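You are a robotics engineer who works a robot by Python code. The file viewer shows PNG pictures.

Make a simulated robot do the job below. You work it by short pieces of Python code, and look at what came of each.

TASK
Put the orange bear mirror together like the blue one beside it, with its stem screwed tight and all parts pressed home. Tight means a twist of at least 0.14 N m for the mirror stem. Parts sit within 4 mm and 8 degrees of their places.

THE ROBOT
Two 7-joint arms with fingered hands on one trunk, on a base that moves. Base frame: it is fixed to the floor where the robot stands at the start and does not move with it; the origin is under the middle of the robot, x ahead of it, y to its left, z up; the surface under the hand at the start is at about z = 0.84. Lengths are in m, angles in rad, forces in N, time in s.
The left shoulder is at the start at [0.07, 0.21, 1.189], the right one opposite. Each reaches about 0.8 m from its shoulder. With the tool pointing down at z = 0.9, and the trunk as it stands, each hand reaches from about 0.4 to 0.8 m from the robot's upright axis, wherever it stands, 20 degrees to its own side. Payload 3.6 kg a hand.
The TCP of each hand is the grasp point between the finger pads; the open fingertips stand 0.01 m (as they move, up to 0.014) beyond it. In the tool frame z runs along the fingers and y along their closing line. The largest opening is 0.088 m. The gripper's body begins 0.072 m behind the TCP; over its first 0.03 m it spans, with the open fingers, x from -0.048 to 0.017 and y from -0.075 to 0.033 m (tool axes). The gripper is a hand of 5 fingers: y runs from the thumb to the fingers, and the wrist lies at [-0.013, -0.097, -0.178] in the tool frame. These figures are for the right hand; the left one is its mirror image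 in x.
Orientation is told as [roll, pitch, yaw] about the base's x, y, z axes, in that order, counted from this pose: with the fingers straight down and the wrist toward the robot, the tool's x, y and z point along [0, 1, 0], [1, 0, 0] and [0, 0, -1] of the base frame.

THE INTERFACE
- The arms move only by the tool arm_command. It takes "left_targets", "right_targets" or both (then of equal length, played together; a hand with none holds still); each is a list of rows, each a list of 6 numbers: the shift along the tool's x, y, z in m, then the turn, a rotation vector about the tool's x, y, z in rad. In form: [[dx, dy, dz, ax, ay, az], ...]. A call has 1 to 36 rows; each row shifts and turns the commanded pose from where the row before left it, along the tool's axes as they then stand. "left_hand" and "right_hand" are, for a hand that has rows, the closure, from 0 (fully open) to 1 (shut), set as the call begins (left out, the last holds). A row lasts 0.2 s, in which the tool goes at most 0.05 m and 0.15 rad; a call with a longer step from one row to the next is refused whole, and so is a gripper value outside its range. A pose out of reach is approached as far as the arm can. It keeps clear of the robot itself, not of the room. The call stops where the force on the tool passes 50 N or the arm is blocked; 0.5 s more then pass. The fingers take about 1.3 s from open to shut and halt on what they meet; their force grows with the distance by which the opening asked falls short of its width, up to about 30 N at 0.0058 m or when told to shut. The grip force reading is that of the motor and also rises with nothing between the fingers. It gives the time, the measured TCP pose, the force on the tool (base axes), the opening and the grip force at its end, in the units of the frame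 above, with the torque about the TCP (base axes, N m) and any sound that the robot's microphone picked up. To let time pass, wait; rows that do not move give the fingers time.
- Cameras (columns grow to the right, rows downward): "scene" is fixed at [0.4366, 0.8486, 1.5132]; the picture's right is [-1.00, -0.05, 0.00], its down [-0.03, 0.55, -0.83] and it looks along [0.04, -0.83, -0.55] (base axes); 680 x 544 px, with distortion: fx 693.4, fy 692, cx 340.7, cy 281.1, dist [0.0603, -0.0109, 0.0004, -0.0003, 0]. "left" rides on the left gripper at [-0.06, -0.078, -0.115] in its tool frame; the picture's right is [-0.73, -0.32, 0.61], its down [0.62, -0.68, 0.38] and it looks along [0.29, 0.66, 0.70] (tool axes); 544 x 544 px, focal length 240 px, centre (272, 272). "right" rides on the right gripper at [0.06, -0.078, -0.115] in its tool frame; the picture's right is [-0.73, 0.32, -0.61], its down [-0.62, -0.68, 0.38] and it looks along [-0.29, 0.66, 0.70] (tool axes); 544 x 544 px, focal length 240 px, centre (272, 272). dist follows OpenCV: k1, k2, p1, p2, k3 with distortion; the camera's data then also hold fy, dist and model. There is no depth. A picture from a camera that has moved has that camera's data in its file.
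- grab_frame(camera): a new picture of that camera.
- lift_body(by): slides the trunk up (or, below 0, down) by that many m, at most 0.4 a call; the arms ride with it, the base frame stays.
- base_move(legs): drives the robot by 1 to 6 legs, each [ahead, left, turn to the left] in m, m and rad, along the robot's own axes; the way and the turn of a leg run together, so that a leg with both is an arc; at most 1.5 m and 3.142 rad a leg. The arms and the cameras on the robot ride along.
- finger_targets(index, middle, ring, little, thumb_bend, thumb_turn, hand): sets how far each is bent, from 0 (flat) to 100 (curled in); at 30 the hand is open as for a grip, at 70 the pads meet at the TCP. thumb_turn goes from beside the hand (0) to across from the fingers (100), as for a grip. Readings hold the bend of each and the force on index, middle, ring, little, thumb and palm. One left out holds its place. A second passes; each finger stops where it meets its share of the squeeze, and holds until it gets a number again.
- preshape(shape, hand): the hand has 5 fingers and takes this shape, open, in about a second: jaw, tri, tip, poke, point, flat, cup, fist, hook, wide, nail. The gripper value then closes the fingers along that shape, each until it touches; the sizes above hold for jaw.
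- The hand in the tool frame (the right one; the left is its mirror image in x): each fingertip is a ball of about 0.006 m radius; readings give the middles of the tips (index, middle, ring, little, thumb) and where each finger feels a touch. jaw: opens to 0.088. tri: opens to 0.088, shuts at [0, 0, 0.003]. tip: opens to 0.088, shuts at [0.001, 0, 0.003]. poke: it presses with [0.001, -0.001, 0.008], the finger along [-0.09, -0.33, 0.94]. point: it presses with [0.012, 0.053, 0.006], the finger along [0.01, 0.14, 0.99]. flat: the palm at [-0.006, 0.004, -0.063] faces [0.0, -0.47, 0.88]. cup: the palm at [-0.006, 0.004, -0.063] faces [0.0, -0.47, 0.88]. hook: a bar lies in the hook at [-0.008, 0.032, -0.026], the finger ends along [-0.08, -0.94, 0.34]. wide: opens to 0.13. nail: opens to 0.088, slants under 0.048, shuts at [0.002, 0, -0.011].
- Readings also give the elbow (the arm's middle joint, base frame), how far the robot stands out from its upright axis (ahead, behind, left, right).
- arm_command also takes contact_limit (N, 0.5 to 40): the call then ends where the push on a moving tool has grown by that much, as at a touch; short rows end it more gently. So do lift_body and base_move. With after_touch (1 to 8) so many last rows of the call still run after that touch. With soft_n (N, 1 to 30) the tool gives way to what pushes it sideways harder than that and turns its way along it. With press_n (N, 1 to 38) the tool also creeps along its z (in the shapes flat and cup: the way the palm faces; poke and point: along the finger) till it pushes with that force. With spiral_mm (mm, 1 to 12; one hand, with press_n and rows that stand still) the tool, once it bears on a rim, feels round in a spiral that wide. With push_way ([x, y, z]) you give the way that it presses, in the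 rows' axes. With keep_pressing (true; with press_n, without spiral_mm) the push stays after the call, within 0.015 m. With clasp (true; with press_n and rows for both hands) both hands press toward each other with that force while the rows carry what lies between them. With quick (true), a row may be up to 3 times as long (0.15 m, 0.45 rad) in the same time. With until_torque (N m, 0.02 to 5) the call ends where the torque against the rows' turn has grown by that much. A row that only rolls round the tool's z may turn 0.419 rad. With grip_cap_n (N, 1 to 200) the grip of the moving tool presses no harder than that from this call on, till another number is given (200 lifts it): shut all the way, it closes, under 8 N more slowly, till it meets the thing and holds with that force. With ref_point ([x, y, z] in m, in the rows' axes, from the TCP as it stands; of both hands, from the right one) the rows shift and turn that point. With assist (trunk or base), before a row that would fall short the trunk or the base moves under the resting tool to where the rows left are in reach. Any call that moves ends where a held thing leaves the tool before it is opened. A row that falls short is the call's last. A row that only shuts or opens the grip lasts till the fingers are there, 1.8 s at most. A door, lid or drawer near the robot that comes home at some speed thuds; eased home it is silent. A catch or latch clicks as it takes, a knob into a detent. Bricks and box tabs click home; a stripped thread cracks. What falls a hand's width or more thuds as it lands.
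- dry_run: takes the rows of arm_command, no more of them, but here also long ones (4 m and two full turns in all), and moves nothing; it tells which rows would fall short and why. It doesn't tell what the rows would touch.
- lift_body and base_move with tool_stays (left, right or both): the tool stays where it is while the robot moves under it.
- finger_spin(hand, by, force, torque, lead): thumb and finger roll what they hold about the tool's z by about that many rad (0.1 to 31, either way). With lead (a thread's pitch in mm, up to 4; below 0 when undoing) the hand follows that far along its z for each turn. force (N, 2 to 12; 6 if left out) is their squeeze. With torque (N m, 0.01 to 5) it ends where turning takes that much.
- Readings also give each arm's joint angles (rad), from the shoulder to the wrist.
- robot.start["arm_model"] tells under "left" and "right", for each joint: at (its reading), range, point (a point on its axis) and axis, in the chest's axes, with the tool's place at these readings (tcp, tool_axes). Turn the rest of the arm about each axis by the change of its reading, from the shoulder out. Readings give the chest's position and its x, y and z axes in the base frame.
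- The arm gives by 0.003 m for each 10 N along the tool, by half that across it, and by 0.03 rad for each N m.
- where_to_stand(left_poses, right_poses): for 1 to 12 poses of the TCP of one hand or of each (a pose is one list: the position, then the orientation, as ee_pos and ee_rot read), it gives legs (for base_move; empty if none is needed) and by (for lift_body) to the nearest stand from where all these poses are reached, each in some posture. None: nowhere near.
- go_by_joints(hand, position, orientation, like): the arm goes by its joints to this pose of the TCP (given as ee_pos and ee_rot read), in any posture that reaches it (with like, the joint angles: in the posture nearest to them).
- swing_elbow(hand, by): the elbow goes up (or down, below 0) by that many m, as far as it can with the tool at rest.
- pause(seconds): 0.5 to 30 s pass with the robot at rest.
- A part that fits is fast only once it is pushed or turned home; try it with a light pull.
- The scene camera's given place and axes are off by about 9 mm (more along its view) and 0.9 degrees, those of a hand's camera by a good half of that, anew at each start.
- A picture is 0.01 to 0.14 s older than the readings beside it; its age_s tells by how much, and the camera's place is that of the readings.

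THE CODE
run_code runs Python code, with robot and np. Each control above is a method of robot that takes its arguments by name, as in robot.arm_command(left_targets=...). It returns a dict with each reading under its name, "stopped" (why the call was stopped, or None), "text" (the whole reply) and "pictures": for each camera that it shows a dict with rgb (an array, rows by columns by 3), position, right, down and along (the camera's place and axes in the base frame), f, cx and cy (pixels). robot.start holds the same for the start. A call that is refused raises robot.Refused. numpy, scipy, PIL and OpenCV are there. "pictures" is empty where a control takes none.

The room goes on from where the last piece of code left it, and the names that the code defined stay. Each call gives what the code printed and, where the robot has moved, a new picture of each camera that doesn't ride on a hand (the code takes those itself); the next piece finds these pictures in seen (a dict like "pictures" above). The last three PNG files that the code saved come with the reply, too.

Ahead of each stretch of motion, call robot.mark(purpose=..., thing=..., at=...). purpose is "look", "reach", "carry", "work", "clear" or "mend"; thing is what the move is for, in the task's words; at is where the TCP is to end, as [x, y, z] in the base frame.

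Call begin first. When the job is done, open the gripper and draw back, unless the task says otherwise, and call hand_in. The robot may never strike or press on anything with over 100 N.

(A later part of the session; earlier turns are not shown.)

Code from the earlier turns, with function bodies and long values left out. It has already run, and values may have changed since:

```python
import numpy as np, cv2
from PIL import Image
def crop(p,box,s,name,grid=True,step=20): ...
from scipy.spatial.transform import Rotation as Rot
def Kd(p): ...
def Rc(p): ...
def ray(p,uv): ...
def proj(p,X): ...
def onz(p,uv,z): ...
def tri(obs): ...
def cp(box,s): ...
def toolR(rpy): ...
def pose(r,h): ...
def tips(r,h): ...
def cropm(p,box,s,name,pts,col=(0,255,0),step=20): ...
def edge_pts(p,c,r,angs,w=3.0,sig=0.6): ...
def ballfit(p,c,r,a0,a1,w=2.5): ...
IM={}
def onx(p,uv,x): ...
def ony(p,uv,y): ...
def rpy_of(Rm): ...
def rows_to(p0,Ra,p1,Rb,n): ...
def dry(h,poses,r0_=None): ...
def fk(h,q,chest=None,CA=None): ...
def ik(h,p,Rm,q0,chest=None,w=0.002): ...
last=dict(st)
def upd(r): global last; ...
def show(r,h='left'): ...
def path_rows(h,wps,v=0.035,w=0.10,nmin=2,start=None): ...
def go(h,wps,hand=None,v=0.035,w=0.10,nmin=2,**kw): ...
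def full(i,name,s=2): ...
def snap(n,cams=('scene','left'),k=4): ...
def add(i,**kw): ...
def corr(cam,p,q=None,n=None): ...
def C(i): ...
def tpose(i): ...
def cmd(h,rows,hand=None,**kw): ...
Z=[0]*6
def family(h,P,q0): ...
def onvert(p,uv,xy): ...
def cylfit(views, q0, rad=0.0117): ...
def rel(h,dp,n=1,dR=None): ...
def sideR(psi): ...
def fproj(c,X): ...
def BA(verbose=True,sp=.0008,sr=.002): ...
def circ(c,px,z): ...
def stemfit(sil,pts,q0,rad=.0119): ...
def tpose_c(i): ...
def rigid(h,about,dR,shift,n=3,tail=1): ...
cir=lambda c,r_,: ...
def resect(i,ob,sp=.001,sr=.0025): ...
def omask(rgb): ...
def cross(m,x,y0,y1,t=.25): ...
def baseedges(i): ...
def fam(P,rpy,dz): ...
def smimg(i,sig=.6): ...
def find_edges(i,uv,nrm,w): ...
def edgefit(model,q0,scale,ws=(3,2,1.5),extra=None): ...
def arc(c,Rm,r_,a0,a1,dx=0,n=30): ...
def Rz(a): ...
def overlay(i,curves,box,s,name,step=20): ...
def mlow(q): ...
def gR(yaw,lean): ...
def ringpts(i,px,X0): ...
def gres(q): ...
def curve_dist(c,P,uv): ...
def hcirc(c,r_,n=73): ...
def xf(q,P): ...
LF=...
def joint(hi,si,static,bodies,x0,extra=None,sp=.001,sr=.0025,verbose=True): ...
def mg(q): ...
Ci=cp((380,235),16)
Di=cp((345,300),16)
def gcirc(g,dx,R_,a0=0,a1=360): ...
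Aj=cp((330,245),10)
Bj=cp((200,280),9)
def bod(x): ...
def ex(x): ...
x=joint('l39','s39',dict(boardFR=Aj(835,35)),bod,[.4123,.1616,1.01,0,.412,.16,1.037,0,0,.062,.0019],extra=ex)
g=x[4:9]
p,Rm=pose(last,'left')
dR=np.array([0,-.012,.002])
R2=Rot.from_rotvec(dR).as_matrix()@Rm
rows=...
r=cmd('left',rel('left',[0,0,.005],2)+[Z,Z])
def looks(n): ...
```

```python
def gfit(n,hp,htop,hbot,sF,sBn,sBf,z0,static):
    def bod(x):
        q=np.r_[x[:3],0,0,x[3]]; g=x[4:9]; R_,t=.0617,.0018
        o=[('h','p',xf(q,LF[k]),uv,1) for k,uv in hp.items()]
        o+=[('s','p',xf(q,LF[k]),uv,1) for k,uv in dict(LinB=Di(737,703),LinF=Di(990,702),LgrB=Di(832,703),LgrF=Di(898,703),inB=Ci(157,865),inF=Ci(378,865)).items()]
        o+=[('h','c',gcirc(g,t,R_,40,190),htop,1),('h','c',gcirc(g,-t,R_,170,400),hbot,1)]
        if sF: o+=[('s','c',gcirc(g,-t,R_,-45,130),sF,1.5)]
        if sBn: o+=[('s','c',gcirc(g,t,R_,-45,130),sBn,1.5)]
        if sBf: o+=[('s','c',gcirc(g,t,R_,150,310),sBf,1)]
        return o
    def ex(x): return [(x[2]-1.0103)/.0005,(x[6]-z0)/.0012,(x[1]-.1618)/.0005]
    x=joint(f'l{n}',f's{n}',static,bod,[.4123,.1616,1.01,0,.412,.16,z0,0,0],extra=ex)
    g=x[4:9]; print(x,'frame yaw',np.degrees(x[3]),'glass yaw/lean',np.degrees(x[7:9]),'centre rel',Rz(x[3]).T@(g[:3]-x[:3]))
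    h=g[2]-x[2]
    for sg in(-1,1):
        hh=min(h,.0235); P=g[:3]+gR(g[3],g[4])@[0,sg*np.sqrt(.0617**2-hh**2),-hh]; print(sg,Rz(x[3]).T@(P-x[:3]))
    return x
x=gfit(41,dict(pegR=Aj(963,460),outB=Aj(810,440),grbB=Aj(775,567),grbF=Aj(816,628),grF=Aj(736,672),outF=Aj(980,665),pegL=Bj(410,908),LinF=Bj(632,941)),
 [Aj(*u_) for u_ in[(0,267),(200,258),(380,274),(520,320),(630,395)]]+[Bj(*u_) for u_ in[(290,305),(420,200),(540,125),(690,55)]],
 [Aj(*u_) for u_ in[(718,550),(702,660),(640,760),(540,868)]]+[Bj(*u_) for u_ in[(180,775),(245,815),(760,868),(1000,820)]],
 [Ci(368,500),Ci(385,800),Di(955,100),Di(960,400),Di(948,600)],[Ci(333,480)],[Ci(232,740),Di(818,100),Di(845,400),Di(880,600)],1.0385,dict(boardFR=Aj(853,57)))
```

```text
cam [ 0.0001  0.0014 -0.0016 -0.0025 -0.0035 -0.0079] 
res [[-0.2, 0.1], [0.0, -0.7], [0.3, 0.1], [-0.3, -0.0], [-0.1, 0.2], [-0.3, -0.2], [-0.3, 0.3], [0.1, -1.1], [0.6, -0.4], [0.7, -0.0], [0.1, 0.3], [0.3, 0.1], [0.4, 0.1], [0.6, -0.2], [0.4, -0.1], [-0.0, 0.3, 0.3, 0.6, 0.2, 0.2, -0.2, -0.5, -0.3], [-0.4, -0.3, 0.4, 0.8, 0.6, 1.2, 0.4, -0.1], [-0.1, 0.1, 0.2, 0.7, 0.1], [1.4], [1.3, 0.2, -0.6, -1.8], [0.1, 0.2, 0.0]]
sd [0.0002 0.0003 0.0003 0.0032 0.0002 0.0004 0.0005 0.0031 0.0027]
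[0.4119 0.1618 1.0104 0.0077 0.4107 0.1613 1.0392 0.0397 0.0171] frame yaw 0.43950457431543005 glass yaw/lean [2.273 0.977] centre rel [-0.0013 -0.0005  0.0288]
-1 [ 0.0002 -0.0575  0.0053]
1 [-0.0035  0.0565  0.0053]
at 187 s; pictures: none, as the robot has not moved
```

```python
g=x[4:9]; Pr=g[:3]+gR(g[3],g[4])@[0,-.0572,-.0235]
dR=np.array([0,-.006,-(g[3]-x[3])])
r=cmd('left',rigid('left',Pr,dR,[-.0001,.0022,0],3,3)); print(r['left_fingertips'])
snap(42); looks(42)
```

```text
t 188.3 stop None | left [0.4138, 0.1635, 1.0848] [-0.002, -0.031, 0.084] F [-0.3, 0.5, -0.4] M [0.01, 0.0, 0.01] gap 0.0 grip 10.7 ff [6.1, 4.9, 0.0, 0.0, 11.0, 0.0]
    ['left_mean force: [-0.06, -0.15, -1.33]', 'left_touch: [[-0.0079, -0.0003, 0.0037], [0.0082, 0.002, 0.0032], -, -, [0.0004, -0.0027, 0.0032]]', 'right_mean force: [-0.22, -0.17, 0.2]', "left joints allow a turn about the tool's z of: [2.443, -1.571]"]
[[-0.0078, 0.0042, 0.0032], [0.0082, 0.0052, 0.0029], [0.02, -0.0046, -0.0552], [0.0309, -0.0057, -0.0592], [0.0003, -0.0071, 0.0022]]
at 188 s; pictures: scene, a.png, b.png, c.png
```

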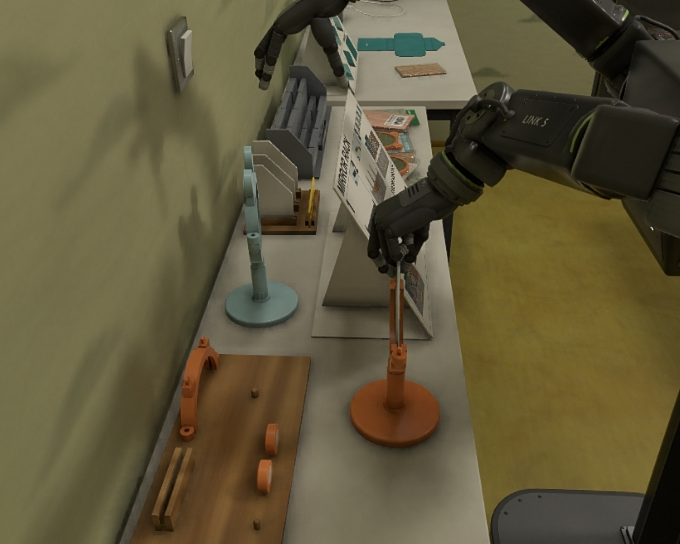

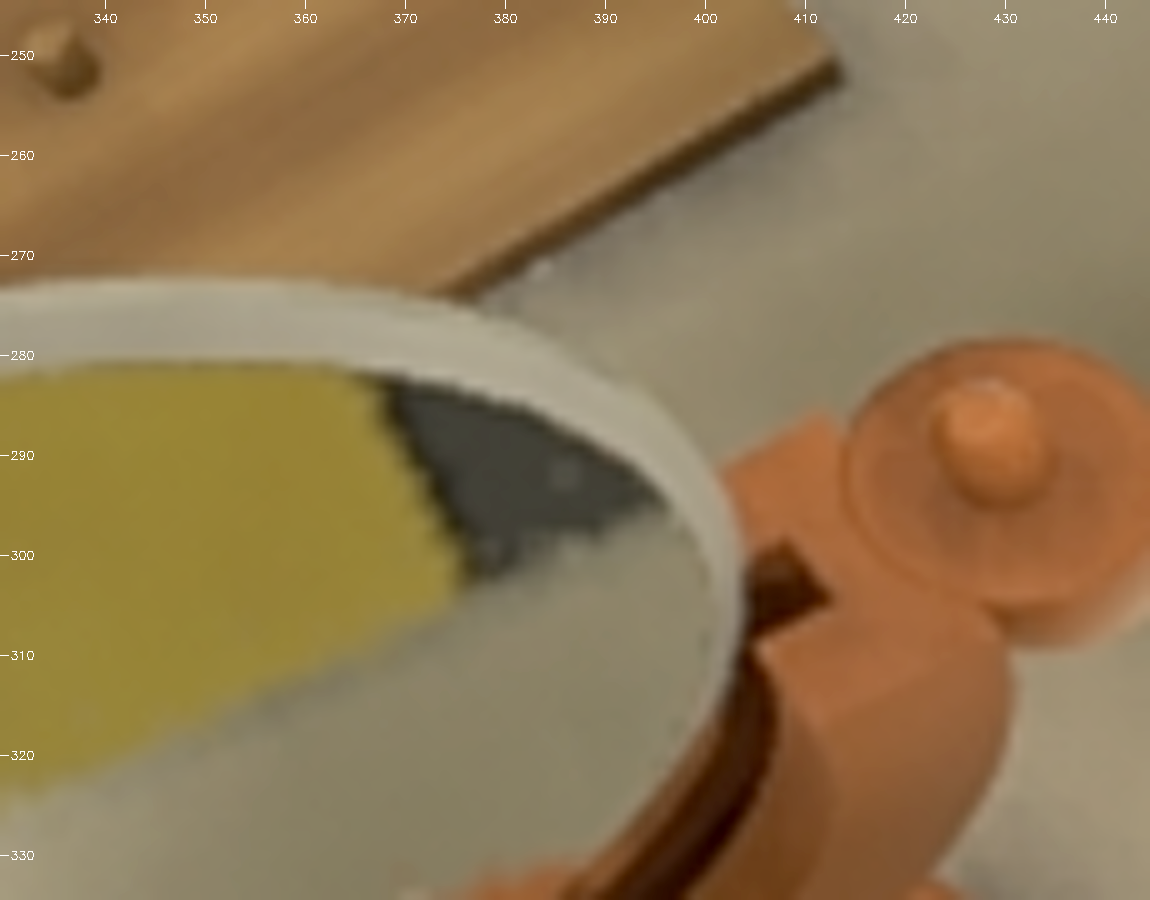

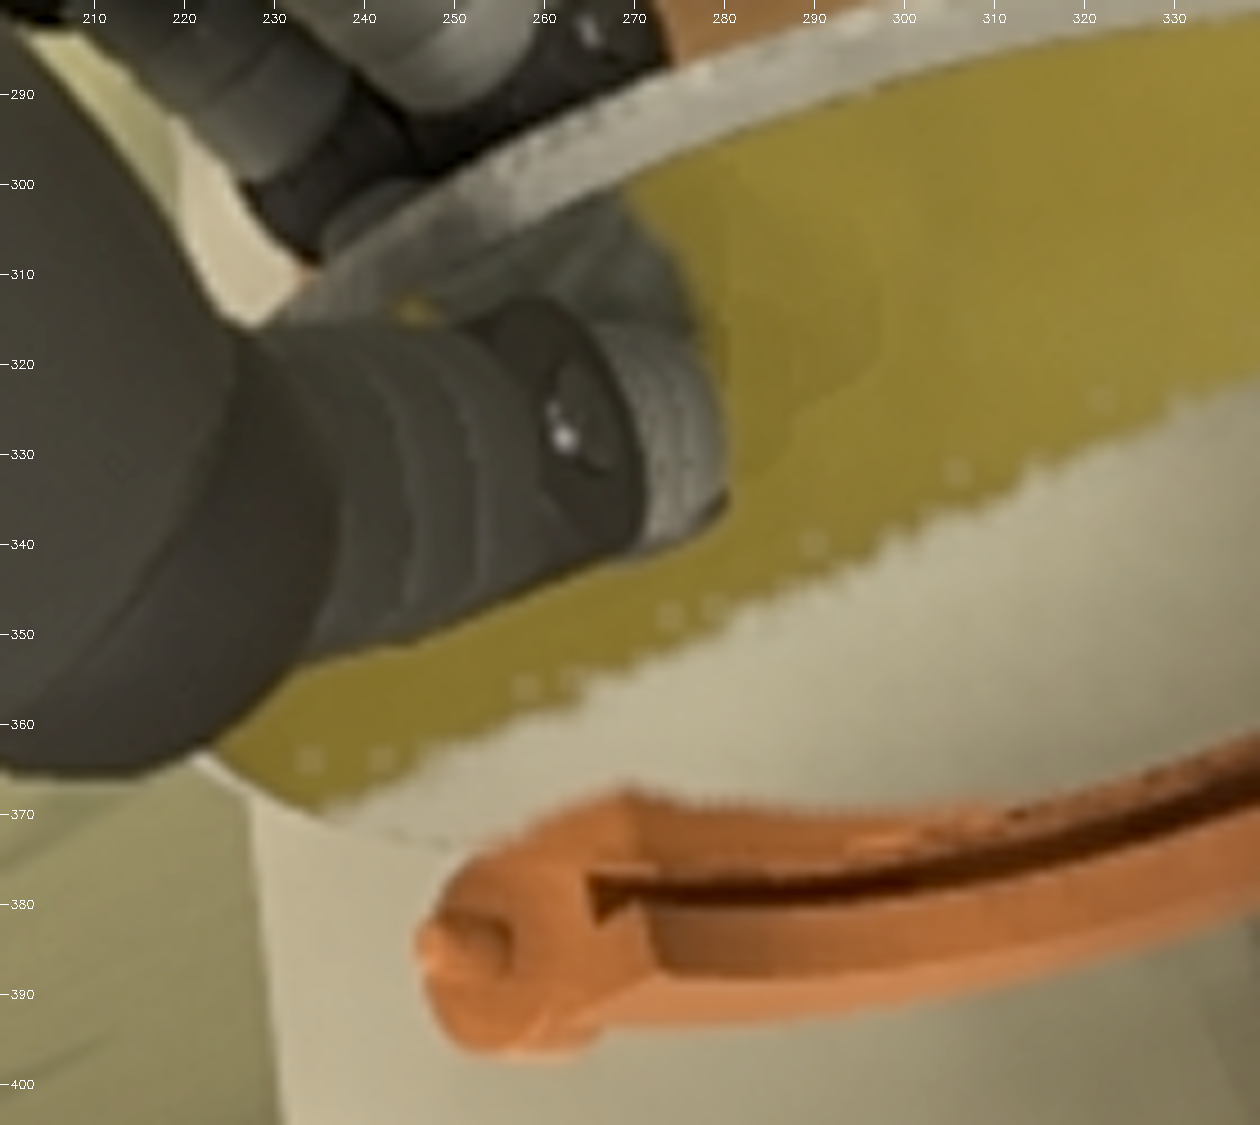

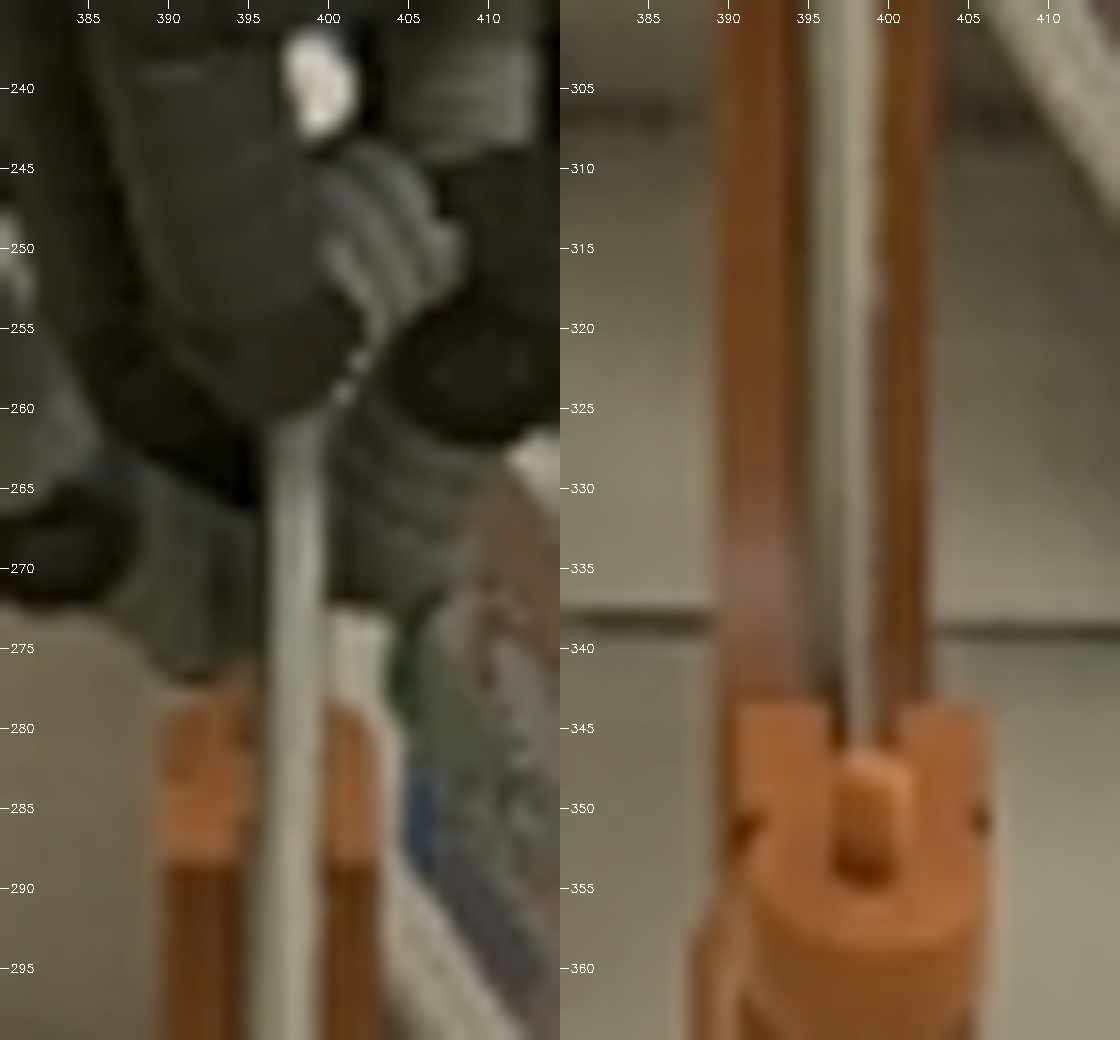

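```python
x=gfit(42,dict(pegR=Aj(980,420),outB=Aj(824,408),grbB=Aj(790,538),grbF=Aj(833,600),grF=Aj(755,648),inF=Aj(815,727),outF=Aj(1000,635),pegL=Bj(432,948),LinF=Bj(657,970),LgrbB=Bj(587,876),LgrbF=Bj(597,925)),
 [Aj(*u_) for u_ in[(0,288),(200,277),(380,288),(520,325),(630,385)]]+[Bj(*u_) for u_ in[(290,305),(420,197),(540,128),(690,60)]],
 [Aj(*u_) for u_ in[(747,570),(738,660),(690,740),(590,862)]]+[Bj(*u_) for u_ in[(200,768),(245,795),(630,872)]],
 [Ci(325,480),Ci(325,770),Ci(322,1000),Di(878,100),Di(872,470),Di(868,660)],[Ci(268,470),Di(808,500),Di(808,640)],[Ci(250,950),Di(808,100)],1.039,dict(boardFR=Aj(835,57)))
```

```text
cam [ 0.0007  0.0002 -0.0001 -0.0023 -0.0024 -0.0042] 
res [[0.0, 0.3], [-0.2, -0.5], [0.0, 0.4], [-0.1, 0.2], [0.3, 0.2], [-0.1, -0.3], [-0.1, 0.1], [0.1, -0.2], [-0.4, -0.6], [0.4, 0.6], [0.0, -0.5], [0.2, 0.2], [0.4, -0.0], [-0.2, 0.3], [-0.1, 0.1], [0.1, 0.1], [0.2, -0.2], [0.0, -0.1], [0.4, 0.6, 0.3, 0.3, 0.1, 0.2, -0.7, -0.7, -0.6], [-0.5, -0.6, 0.3, 0.2, 0.3, 0.6, -0.5], [0.1, 0.6, 0.7, 0.5, 0.5, 0.4], [-0.6, -0.7, -0.6], [1.4, 1.3], [0.1, -0.3, 0.1]]
sd [0.0002 0.0003 0.0003 0.0027 0.0002 0.0004 0.0005 0.0032 0.003 ]
[ 0.4124  0.162   1.0105  0.0086  0.4126  0.1626  1.0381 -0.0274  0.013 ] frame yaw 0.49037752651572025 glass yaw/lean [-1.572   0.7467] centre rel [0.0003 0.0006 0.0276]
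-1 [-0.0021 -0.0564  0.0041]
1 [0.002  0.0576 0.0041]
at 188 s; pictures: none, as the robot has not moved
```

```python
g=x[4:9]
r=cmd('left',rigid('left',g[:3],np.array([0,0,.030]),[0,.0015,.0008],3,3)); print(r['left_fingertips'])
snap(43); looks(43)
```

```text
t 189.6 stop None | left [0.4123, 0.1668, 1.0849] [-0.005, -0.028, 0.11] F [0.8, -0.5, -1.5] M [-0.01, 0.02, 0.02] gap 0.0 grip 10.8 ff [5.8, 4.9, 0.0, 0.0, 10.7, 0.0]
    ['left_mean force: [-0.18, -0.16, -1.03]', 'left_touch: [[-0.0066, 0.0009, 0.0024], [0.0072, 0.0019, 0.0032], -, -, [-0.0001, -0.0031, 0.0038]]', 'right_mean force: [-0.15, 0.0, 0.09]', "left joints allow a turn about the tool's z of: [2.443, -1.571]"]
[[-0.0071, 0.0048, 0.0043], [0.0067, 0.0054, 0.0034], [0.02, -0.0046, -0.0552], [0.0309, -0.0057, -0.0592], [0.0003, -0.0071, 0.0022]]
at 190 s; pictures: scene, a.png, b.png, c.png
```

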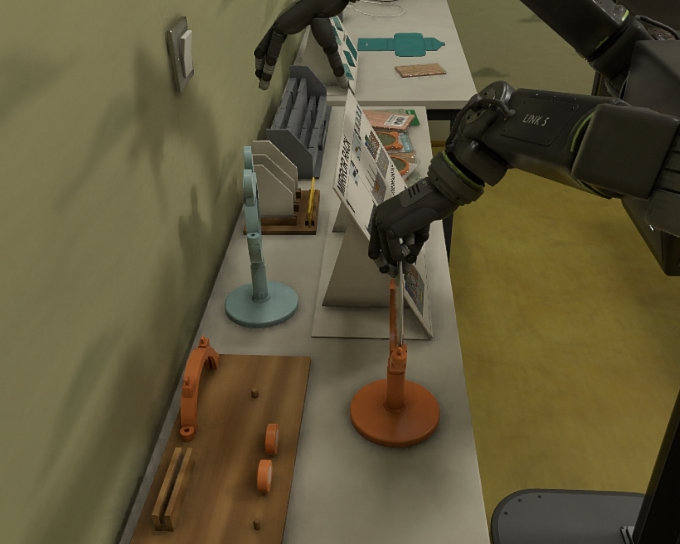

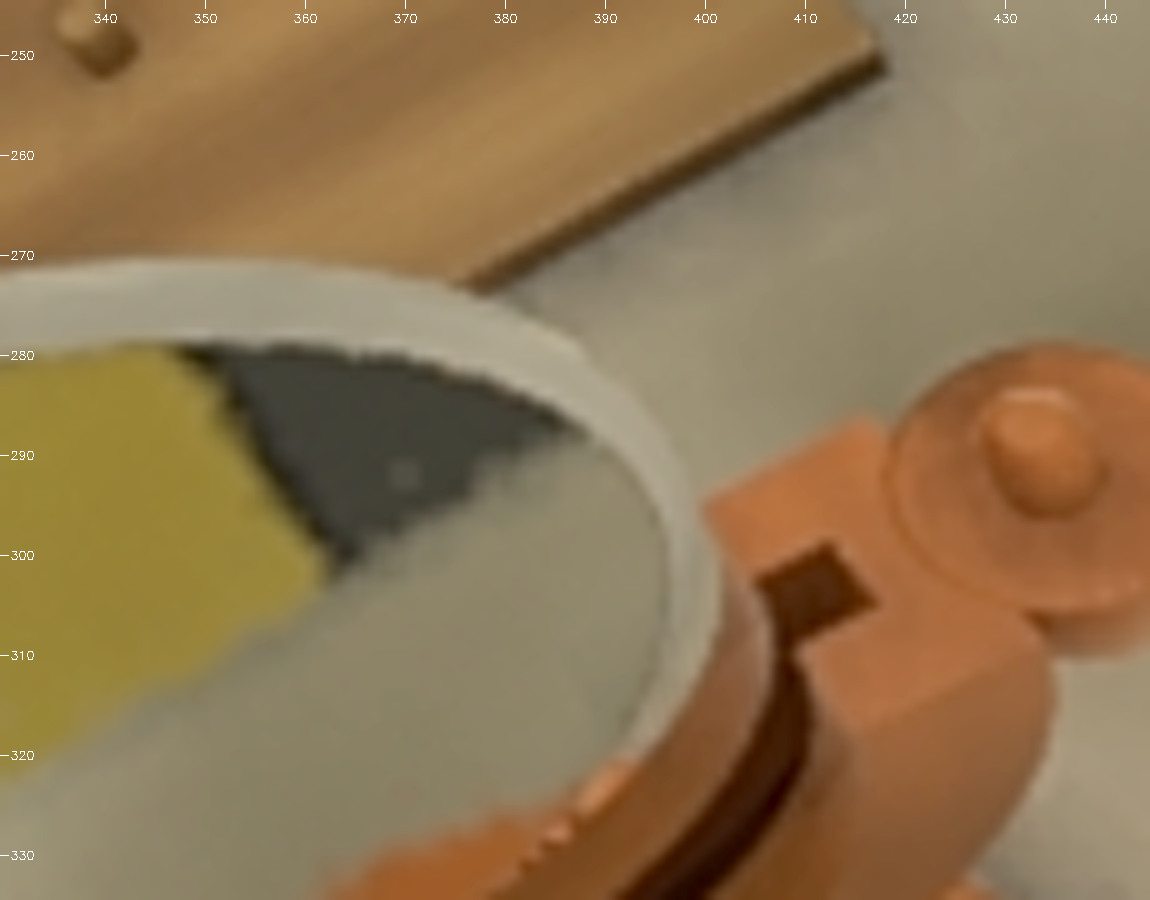

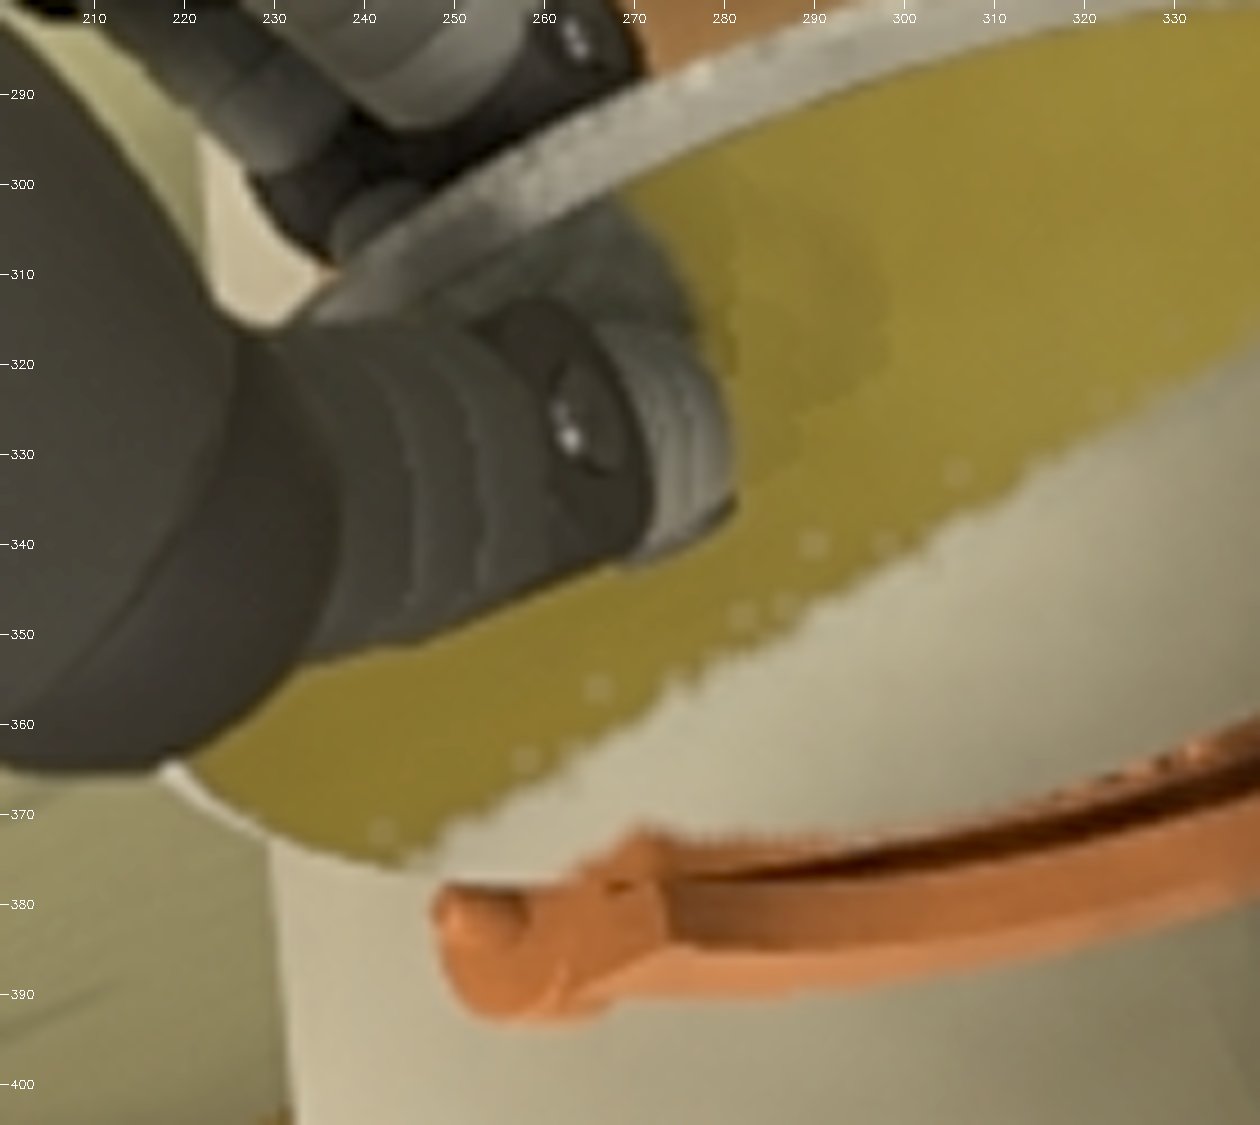

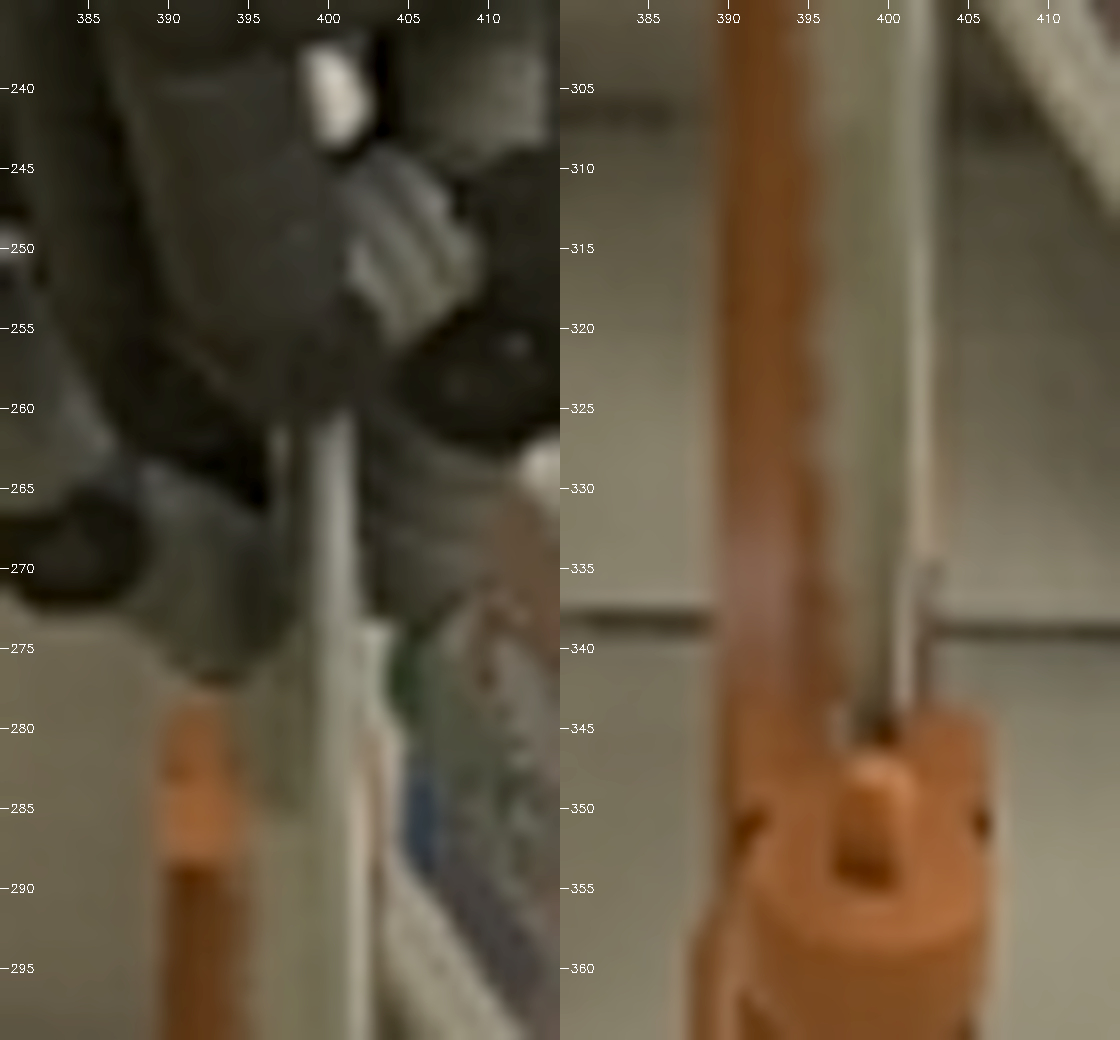

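```python
import inspect
snap(44)
looks(44)
```

```text
at 190 s; pictures: a.png, b.png, c.png
```

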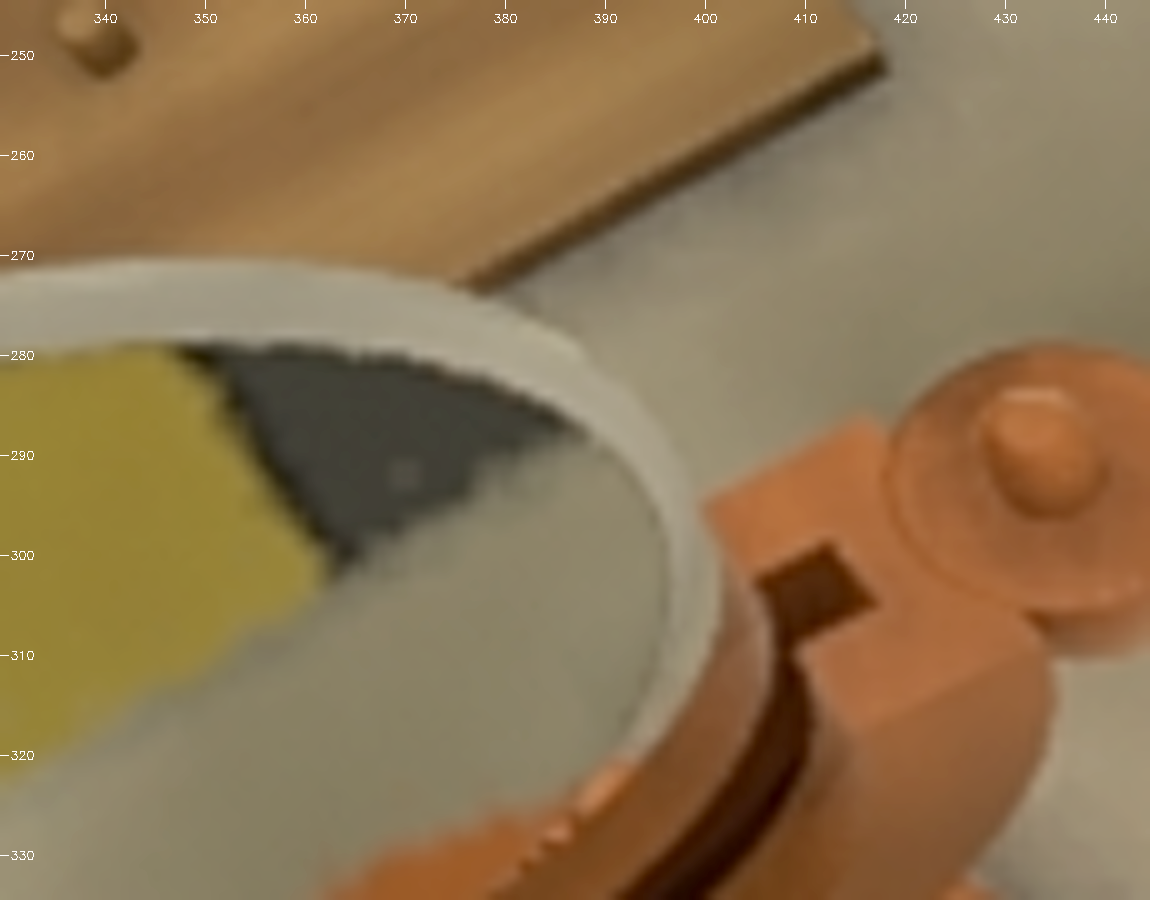

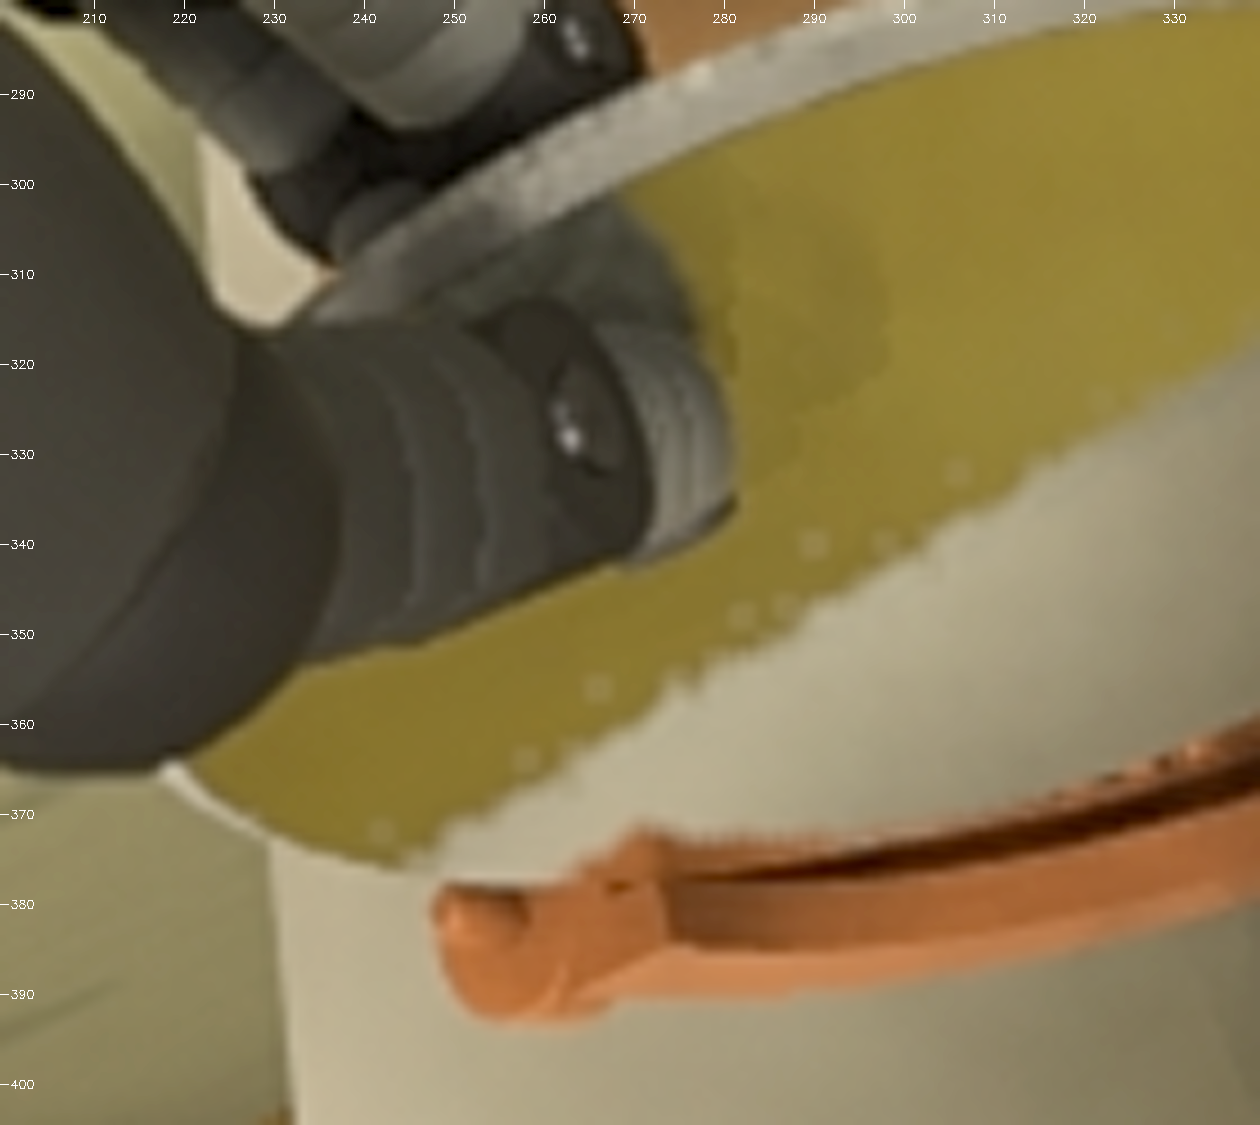

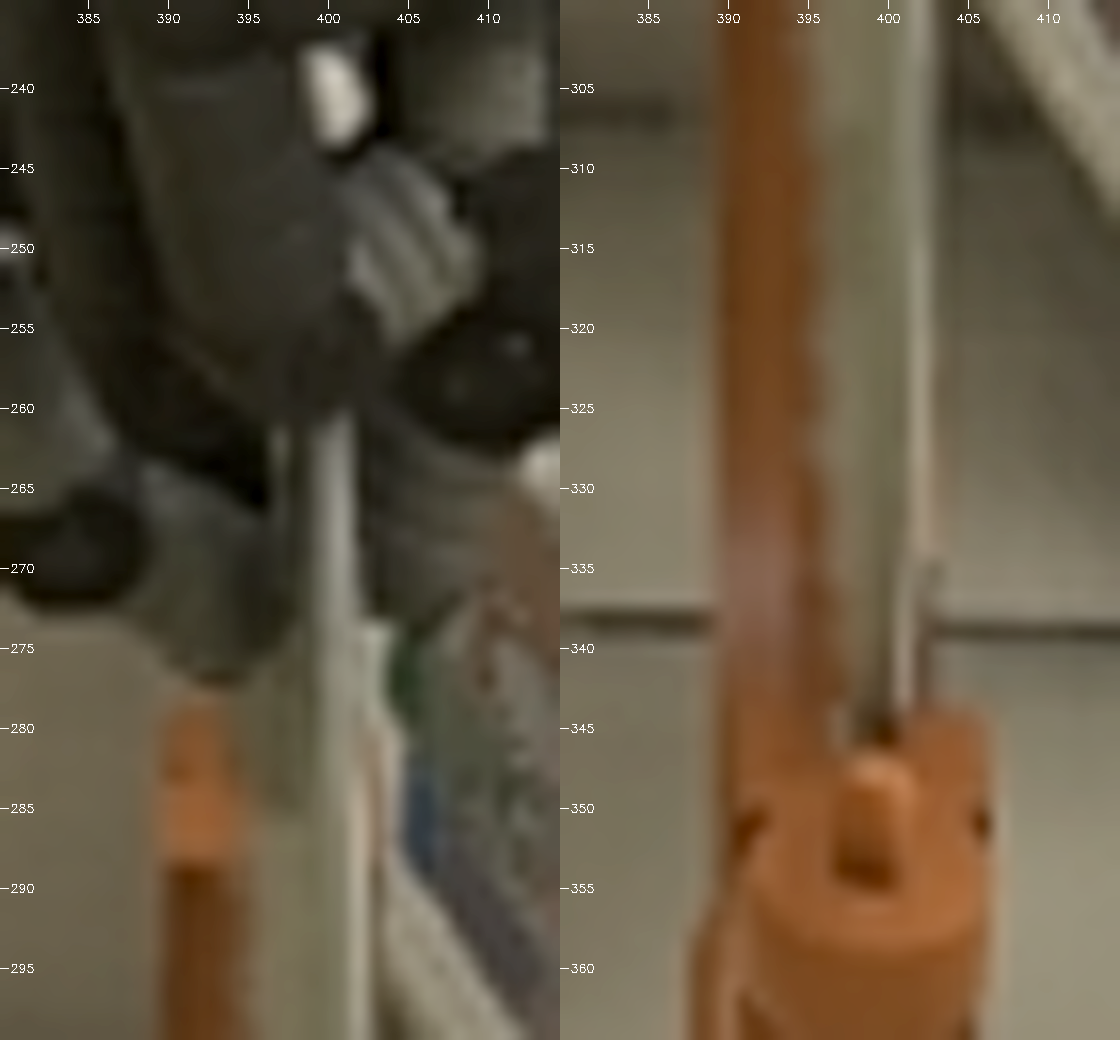

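```python
print(Aj(0,0),Bj(0,0),Ci(0,0),Di(560,0))
hp=dict(inB=Aj(703,512),inF=Aj(848,728),grB=Aj(755,582),grF=Aj(800,652),grbB=Aj(830,542),grbF=Aj(877,603),outB=Aj(862,418),LinF=Bj(668,945))
htop=[Aj(*u) for u in[(20,266),(200,258),(350,270),(480,297),(580,352)]]+[Bj(*u) for u in [(330,285),(500,168),(700,60),(840,3)]]
hbot=[Aj(*u) for u in[(722,590),(700,680),(670,725),(635,765)]]+[Bj(*u) for u in [(165,772),(270,840),(400,870),(520,885)]]
sF=[Ci(358,430),Ci(366,600),Ci(370,800),Ci(375,1000),Di(938,100),Di(937,300),Di(930,500),Di(915,680)]
sBn=[Ci(313,450),Ci(320,600),Ci(325,800)]
sBf=[Ci(228,700),Ci(238,800),Ci(250,950),Di(808,100),Di(820,400)]
X44=gfit(44,hp,htop,hbot,sF,sBn,sBf,1.0385,{'boardFR':Aj(880,48)})
g=X44[4:9]
a=overlay('l44',[gcirc(g,.0018,.0617),gcirc(g,-.0018,.0617)]+[xf(np.r_[X44[:3],0,0,X44[3]],v) for v in LF.values()],(200,245,445,405),5,'a.png')
```

```text
(329.5, 244.5) (199.5, 279.5) (379.5, 234.5) (379.5, 299.5)
cam [ 0.0003  0.0004  0.0001 -0.0023 -0.0033 -0.0064] 
res [[-0.2, 0.2], [-0.7, -0.6], [0.4, 0.4], [-0.5, 0.2], [-0.7, -0.5], [0.1, 0.0], [-0.0, 0.3], [0.9, -0.3], [0.8, -0.3], [0.4, 0.0], [-0.2, 0.3], [-0.0, 0.1], [0.1, 0.1], [0.5, -0.2], [0.3, -0.1], [-0.5, -0.0, 0.3, 0.2, 0.8, 0.3, 0.4, -0.4, -0.8], [-0.2, -0.6, -0.1, 0.6, -0.2, 0.2, 0.7, 0.2], [-0.1, -0.1, -0.3, -0.0, 0.2, 0.3, 0.2, -0.2], [0.2, 0.3, 0.3], [1.1, 0.4, -0.3, -0.1, -0.4], [0.1, 0.2, 0.1]]
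sd [0.0002 0.0003 0.0003 0.003  0.0001 0.0004 0.0006 0.0024 0.0024]
[0.4122 0.162  1.0105 0.0059 0.4117 0.1648 1.0392 0.0283 0.0023] frame yaw 0.3381226983590187 glass yaw/lean [1.6208 0.1297] centre rel [-0.0005  0.0028  0.0287]
-1 [ 0.0007 -0.0542  0.0052]
1 [-0.0018  0.0599  0.0052]
at 190 s; pictures: a.png
```

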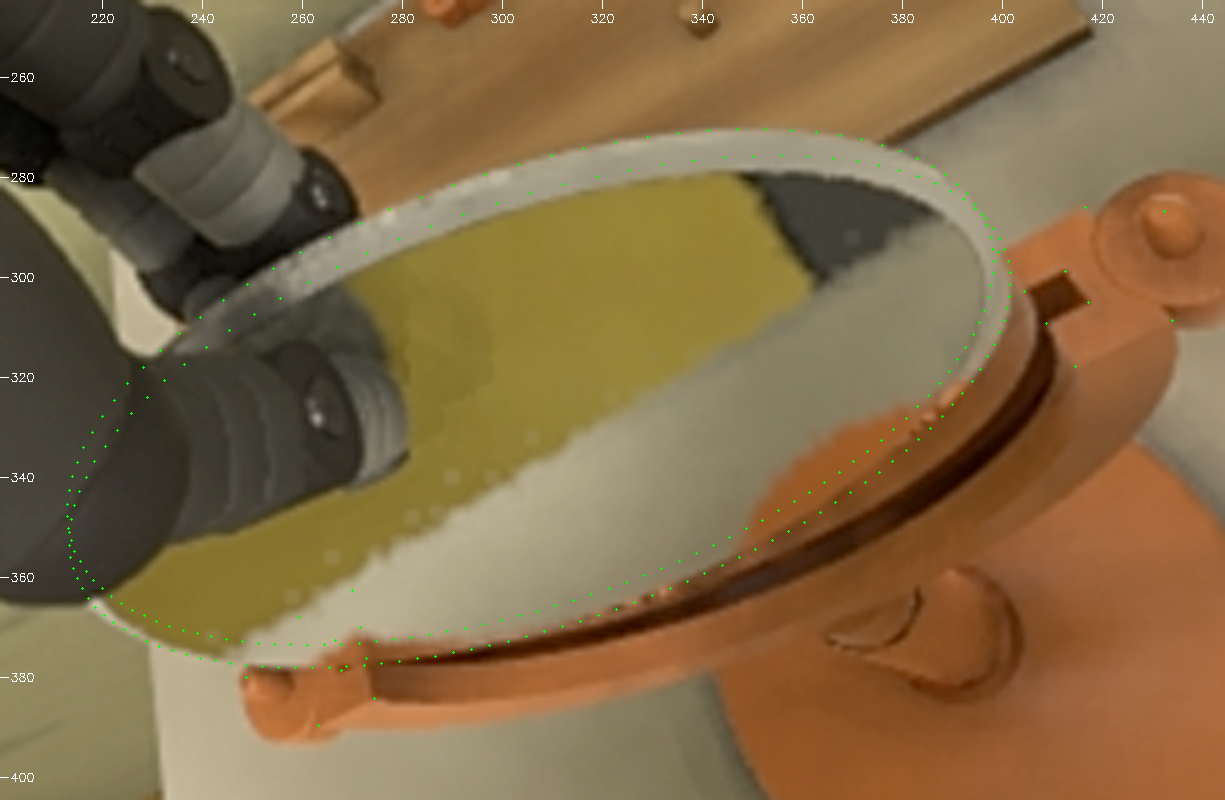

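```python
robot.mark(purpose="carry", thing="mirror glass", at=[0.4123,0.165,1.056])
gc=X44[4:7].copy()
r=cmd('left',rigid('left',gc,[0,0,-0.016],[0.0006,-0.0005,0],n=3,tail=1))
snap(45); looks(45)
```

```text
t 190.5 stop None | left [0.4161, 0.1674, 1.0859] [-0.005, -0.026, 0.103] F [0.5, 0.0, -0.8] M [-0.02, -0.01, -0.02] gap 0.0 grip 10.7 ff [5.8, 4.9, 0.0, 0.1, 10.7, 0.1]
    ['left_touch: [[-0.0068, 0.0005, 0.0029], [0.007, 0.0015, 0.0023], -, -, [0.0, -0.003, 0.0032]]', "left joints allow a turn about the tool's z of: [2.443, -1.571]"]
at 191 s; pictures: scene, a.png, b.png, c.png
```

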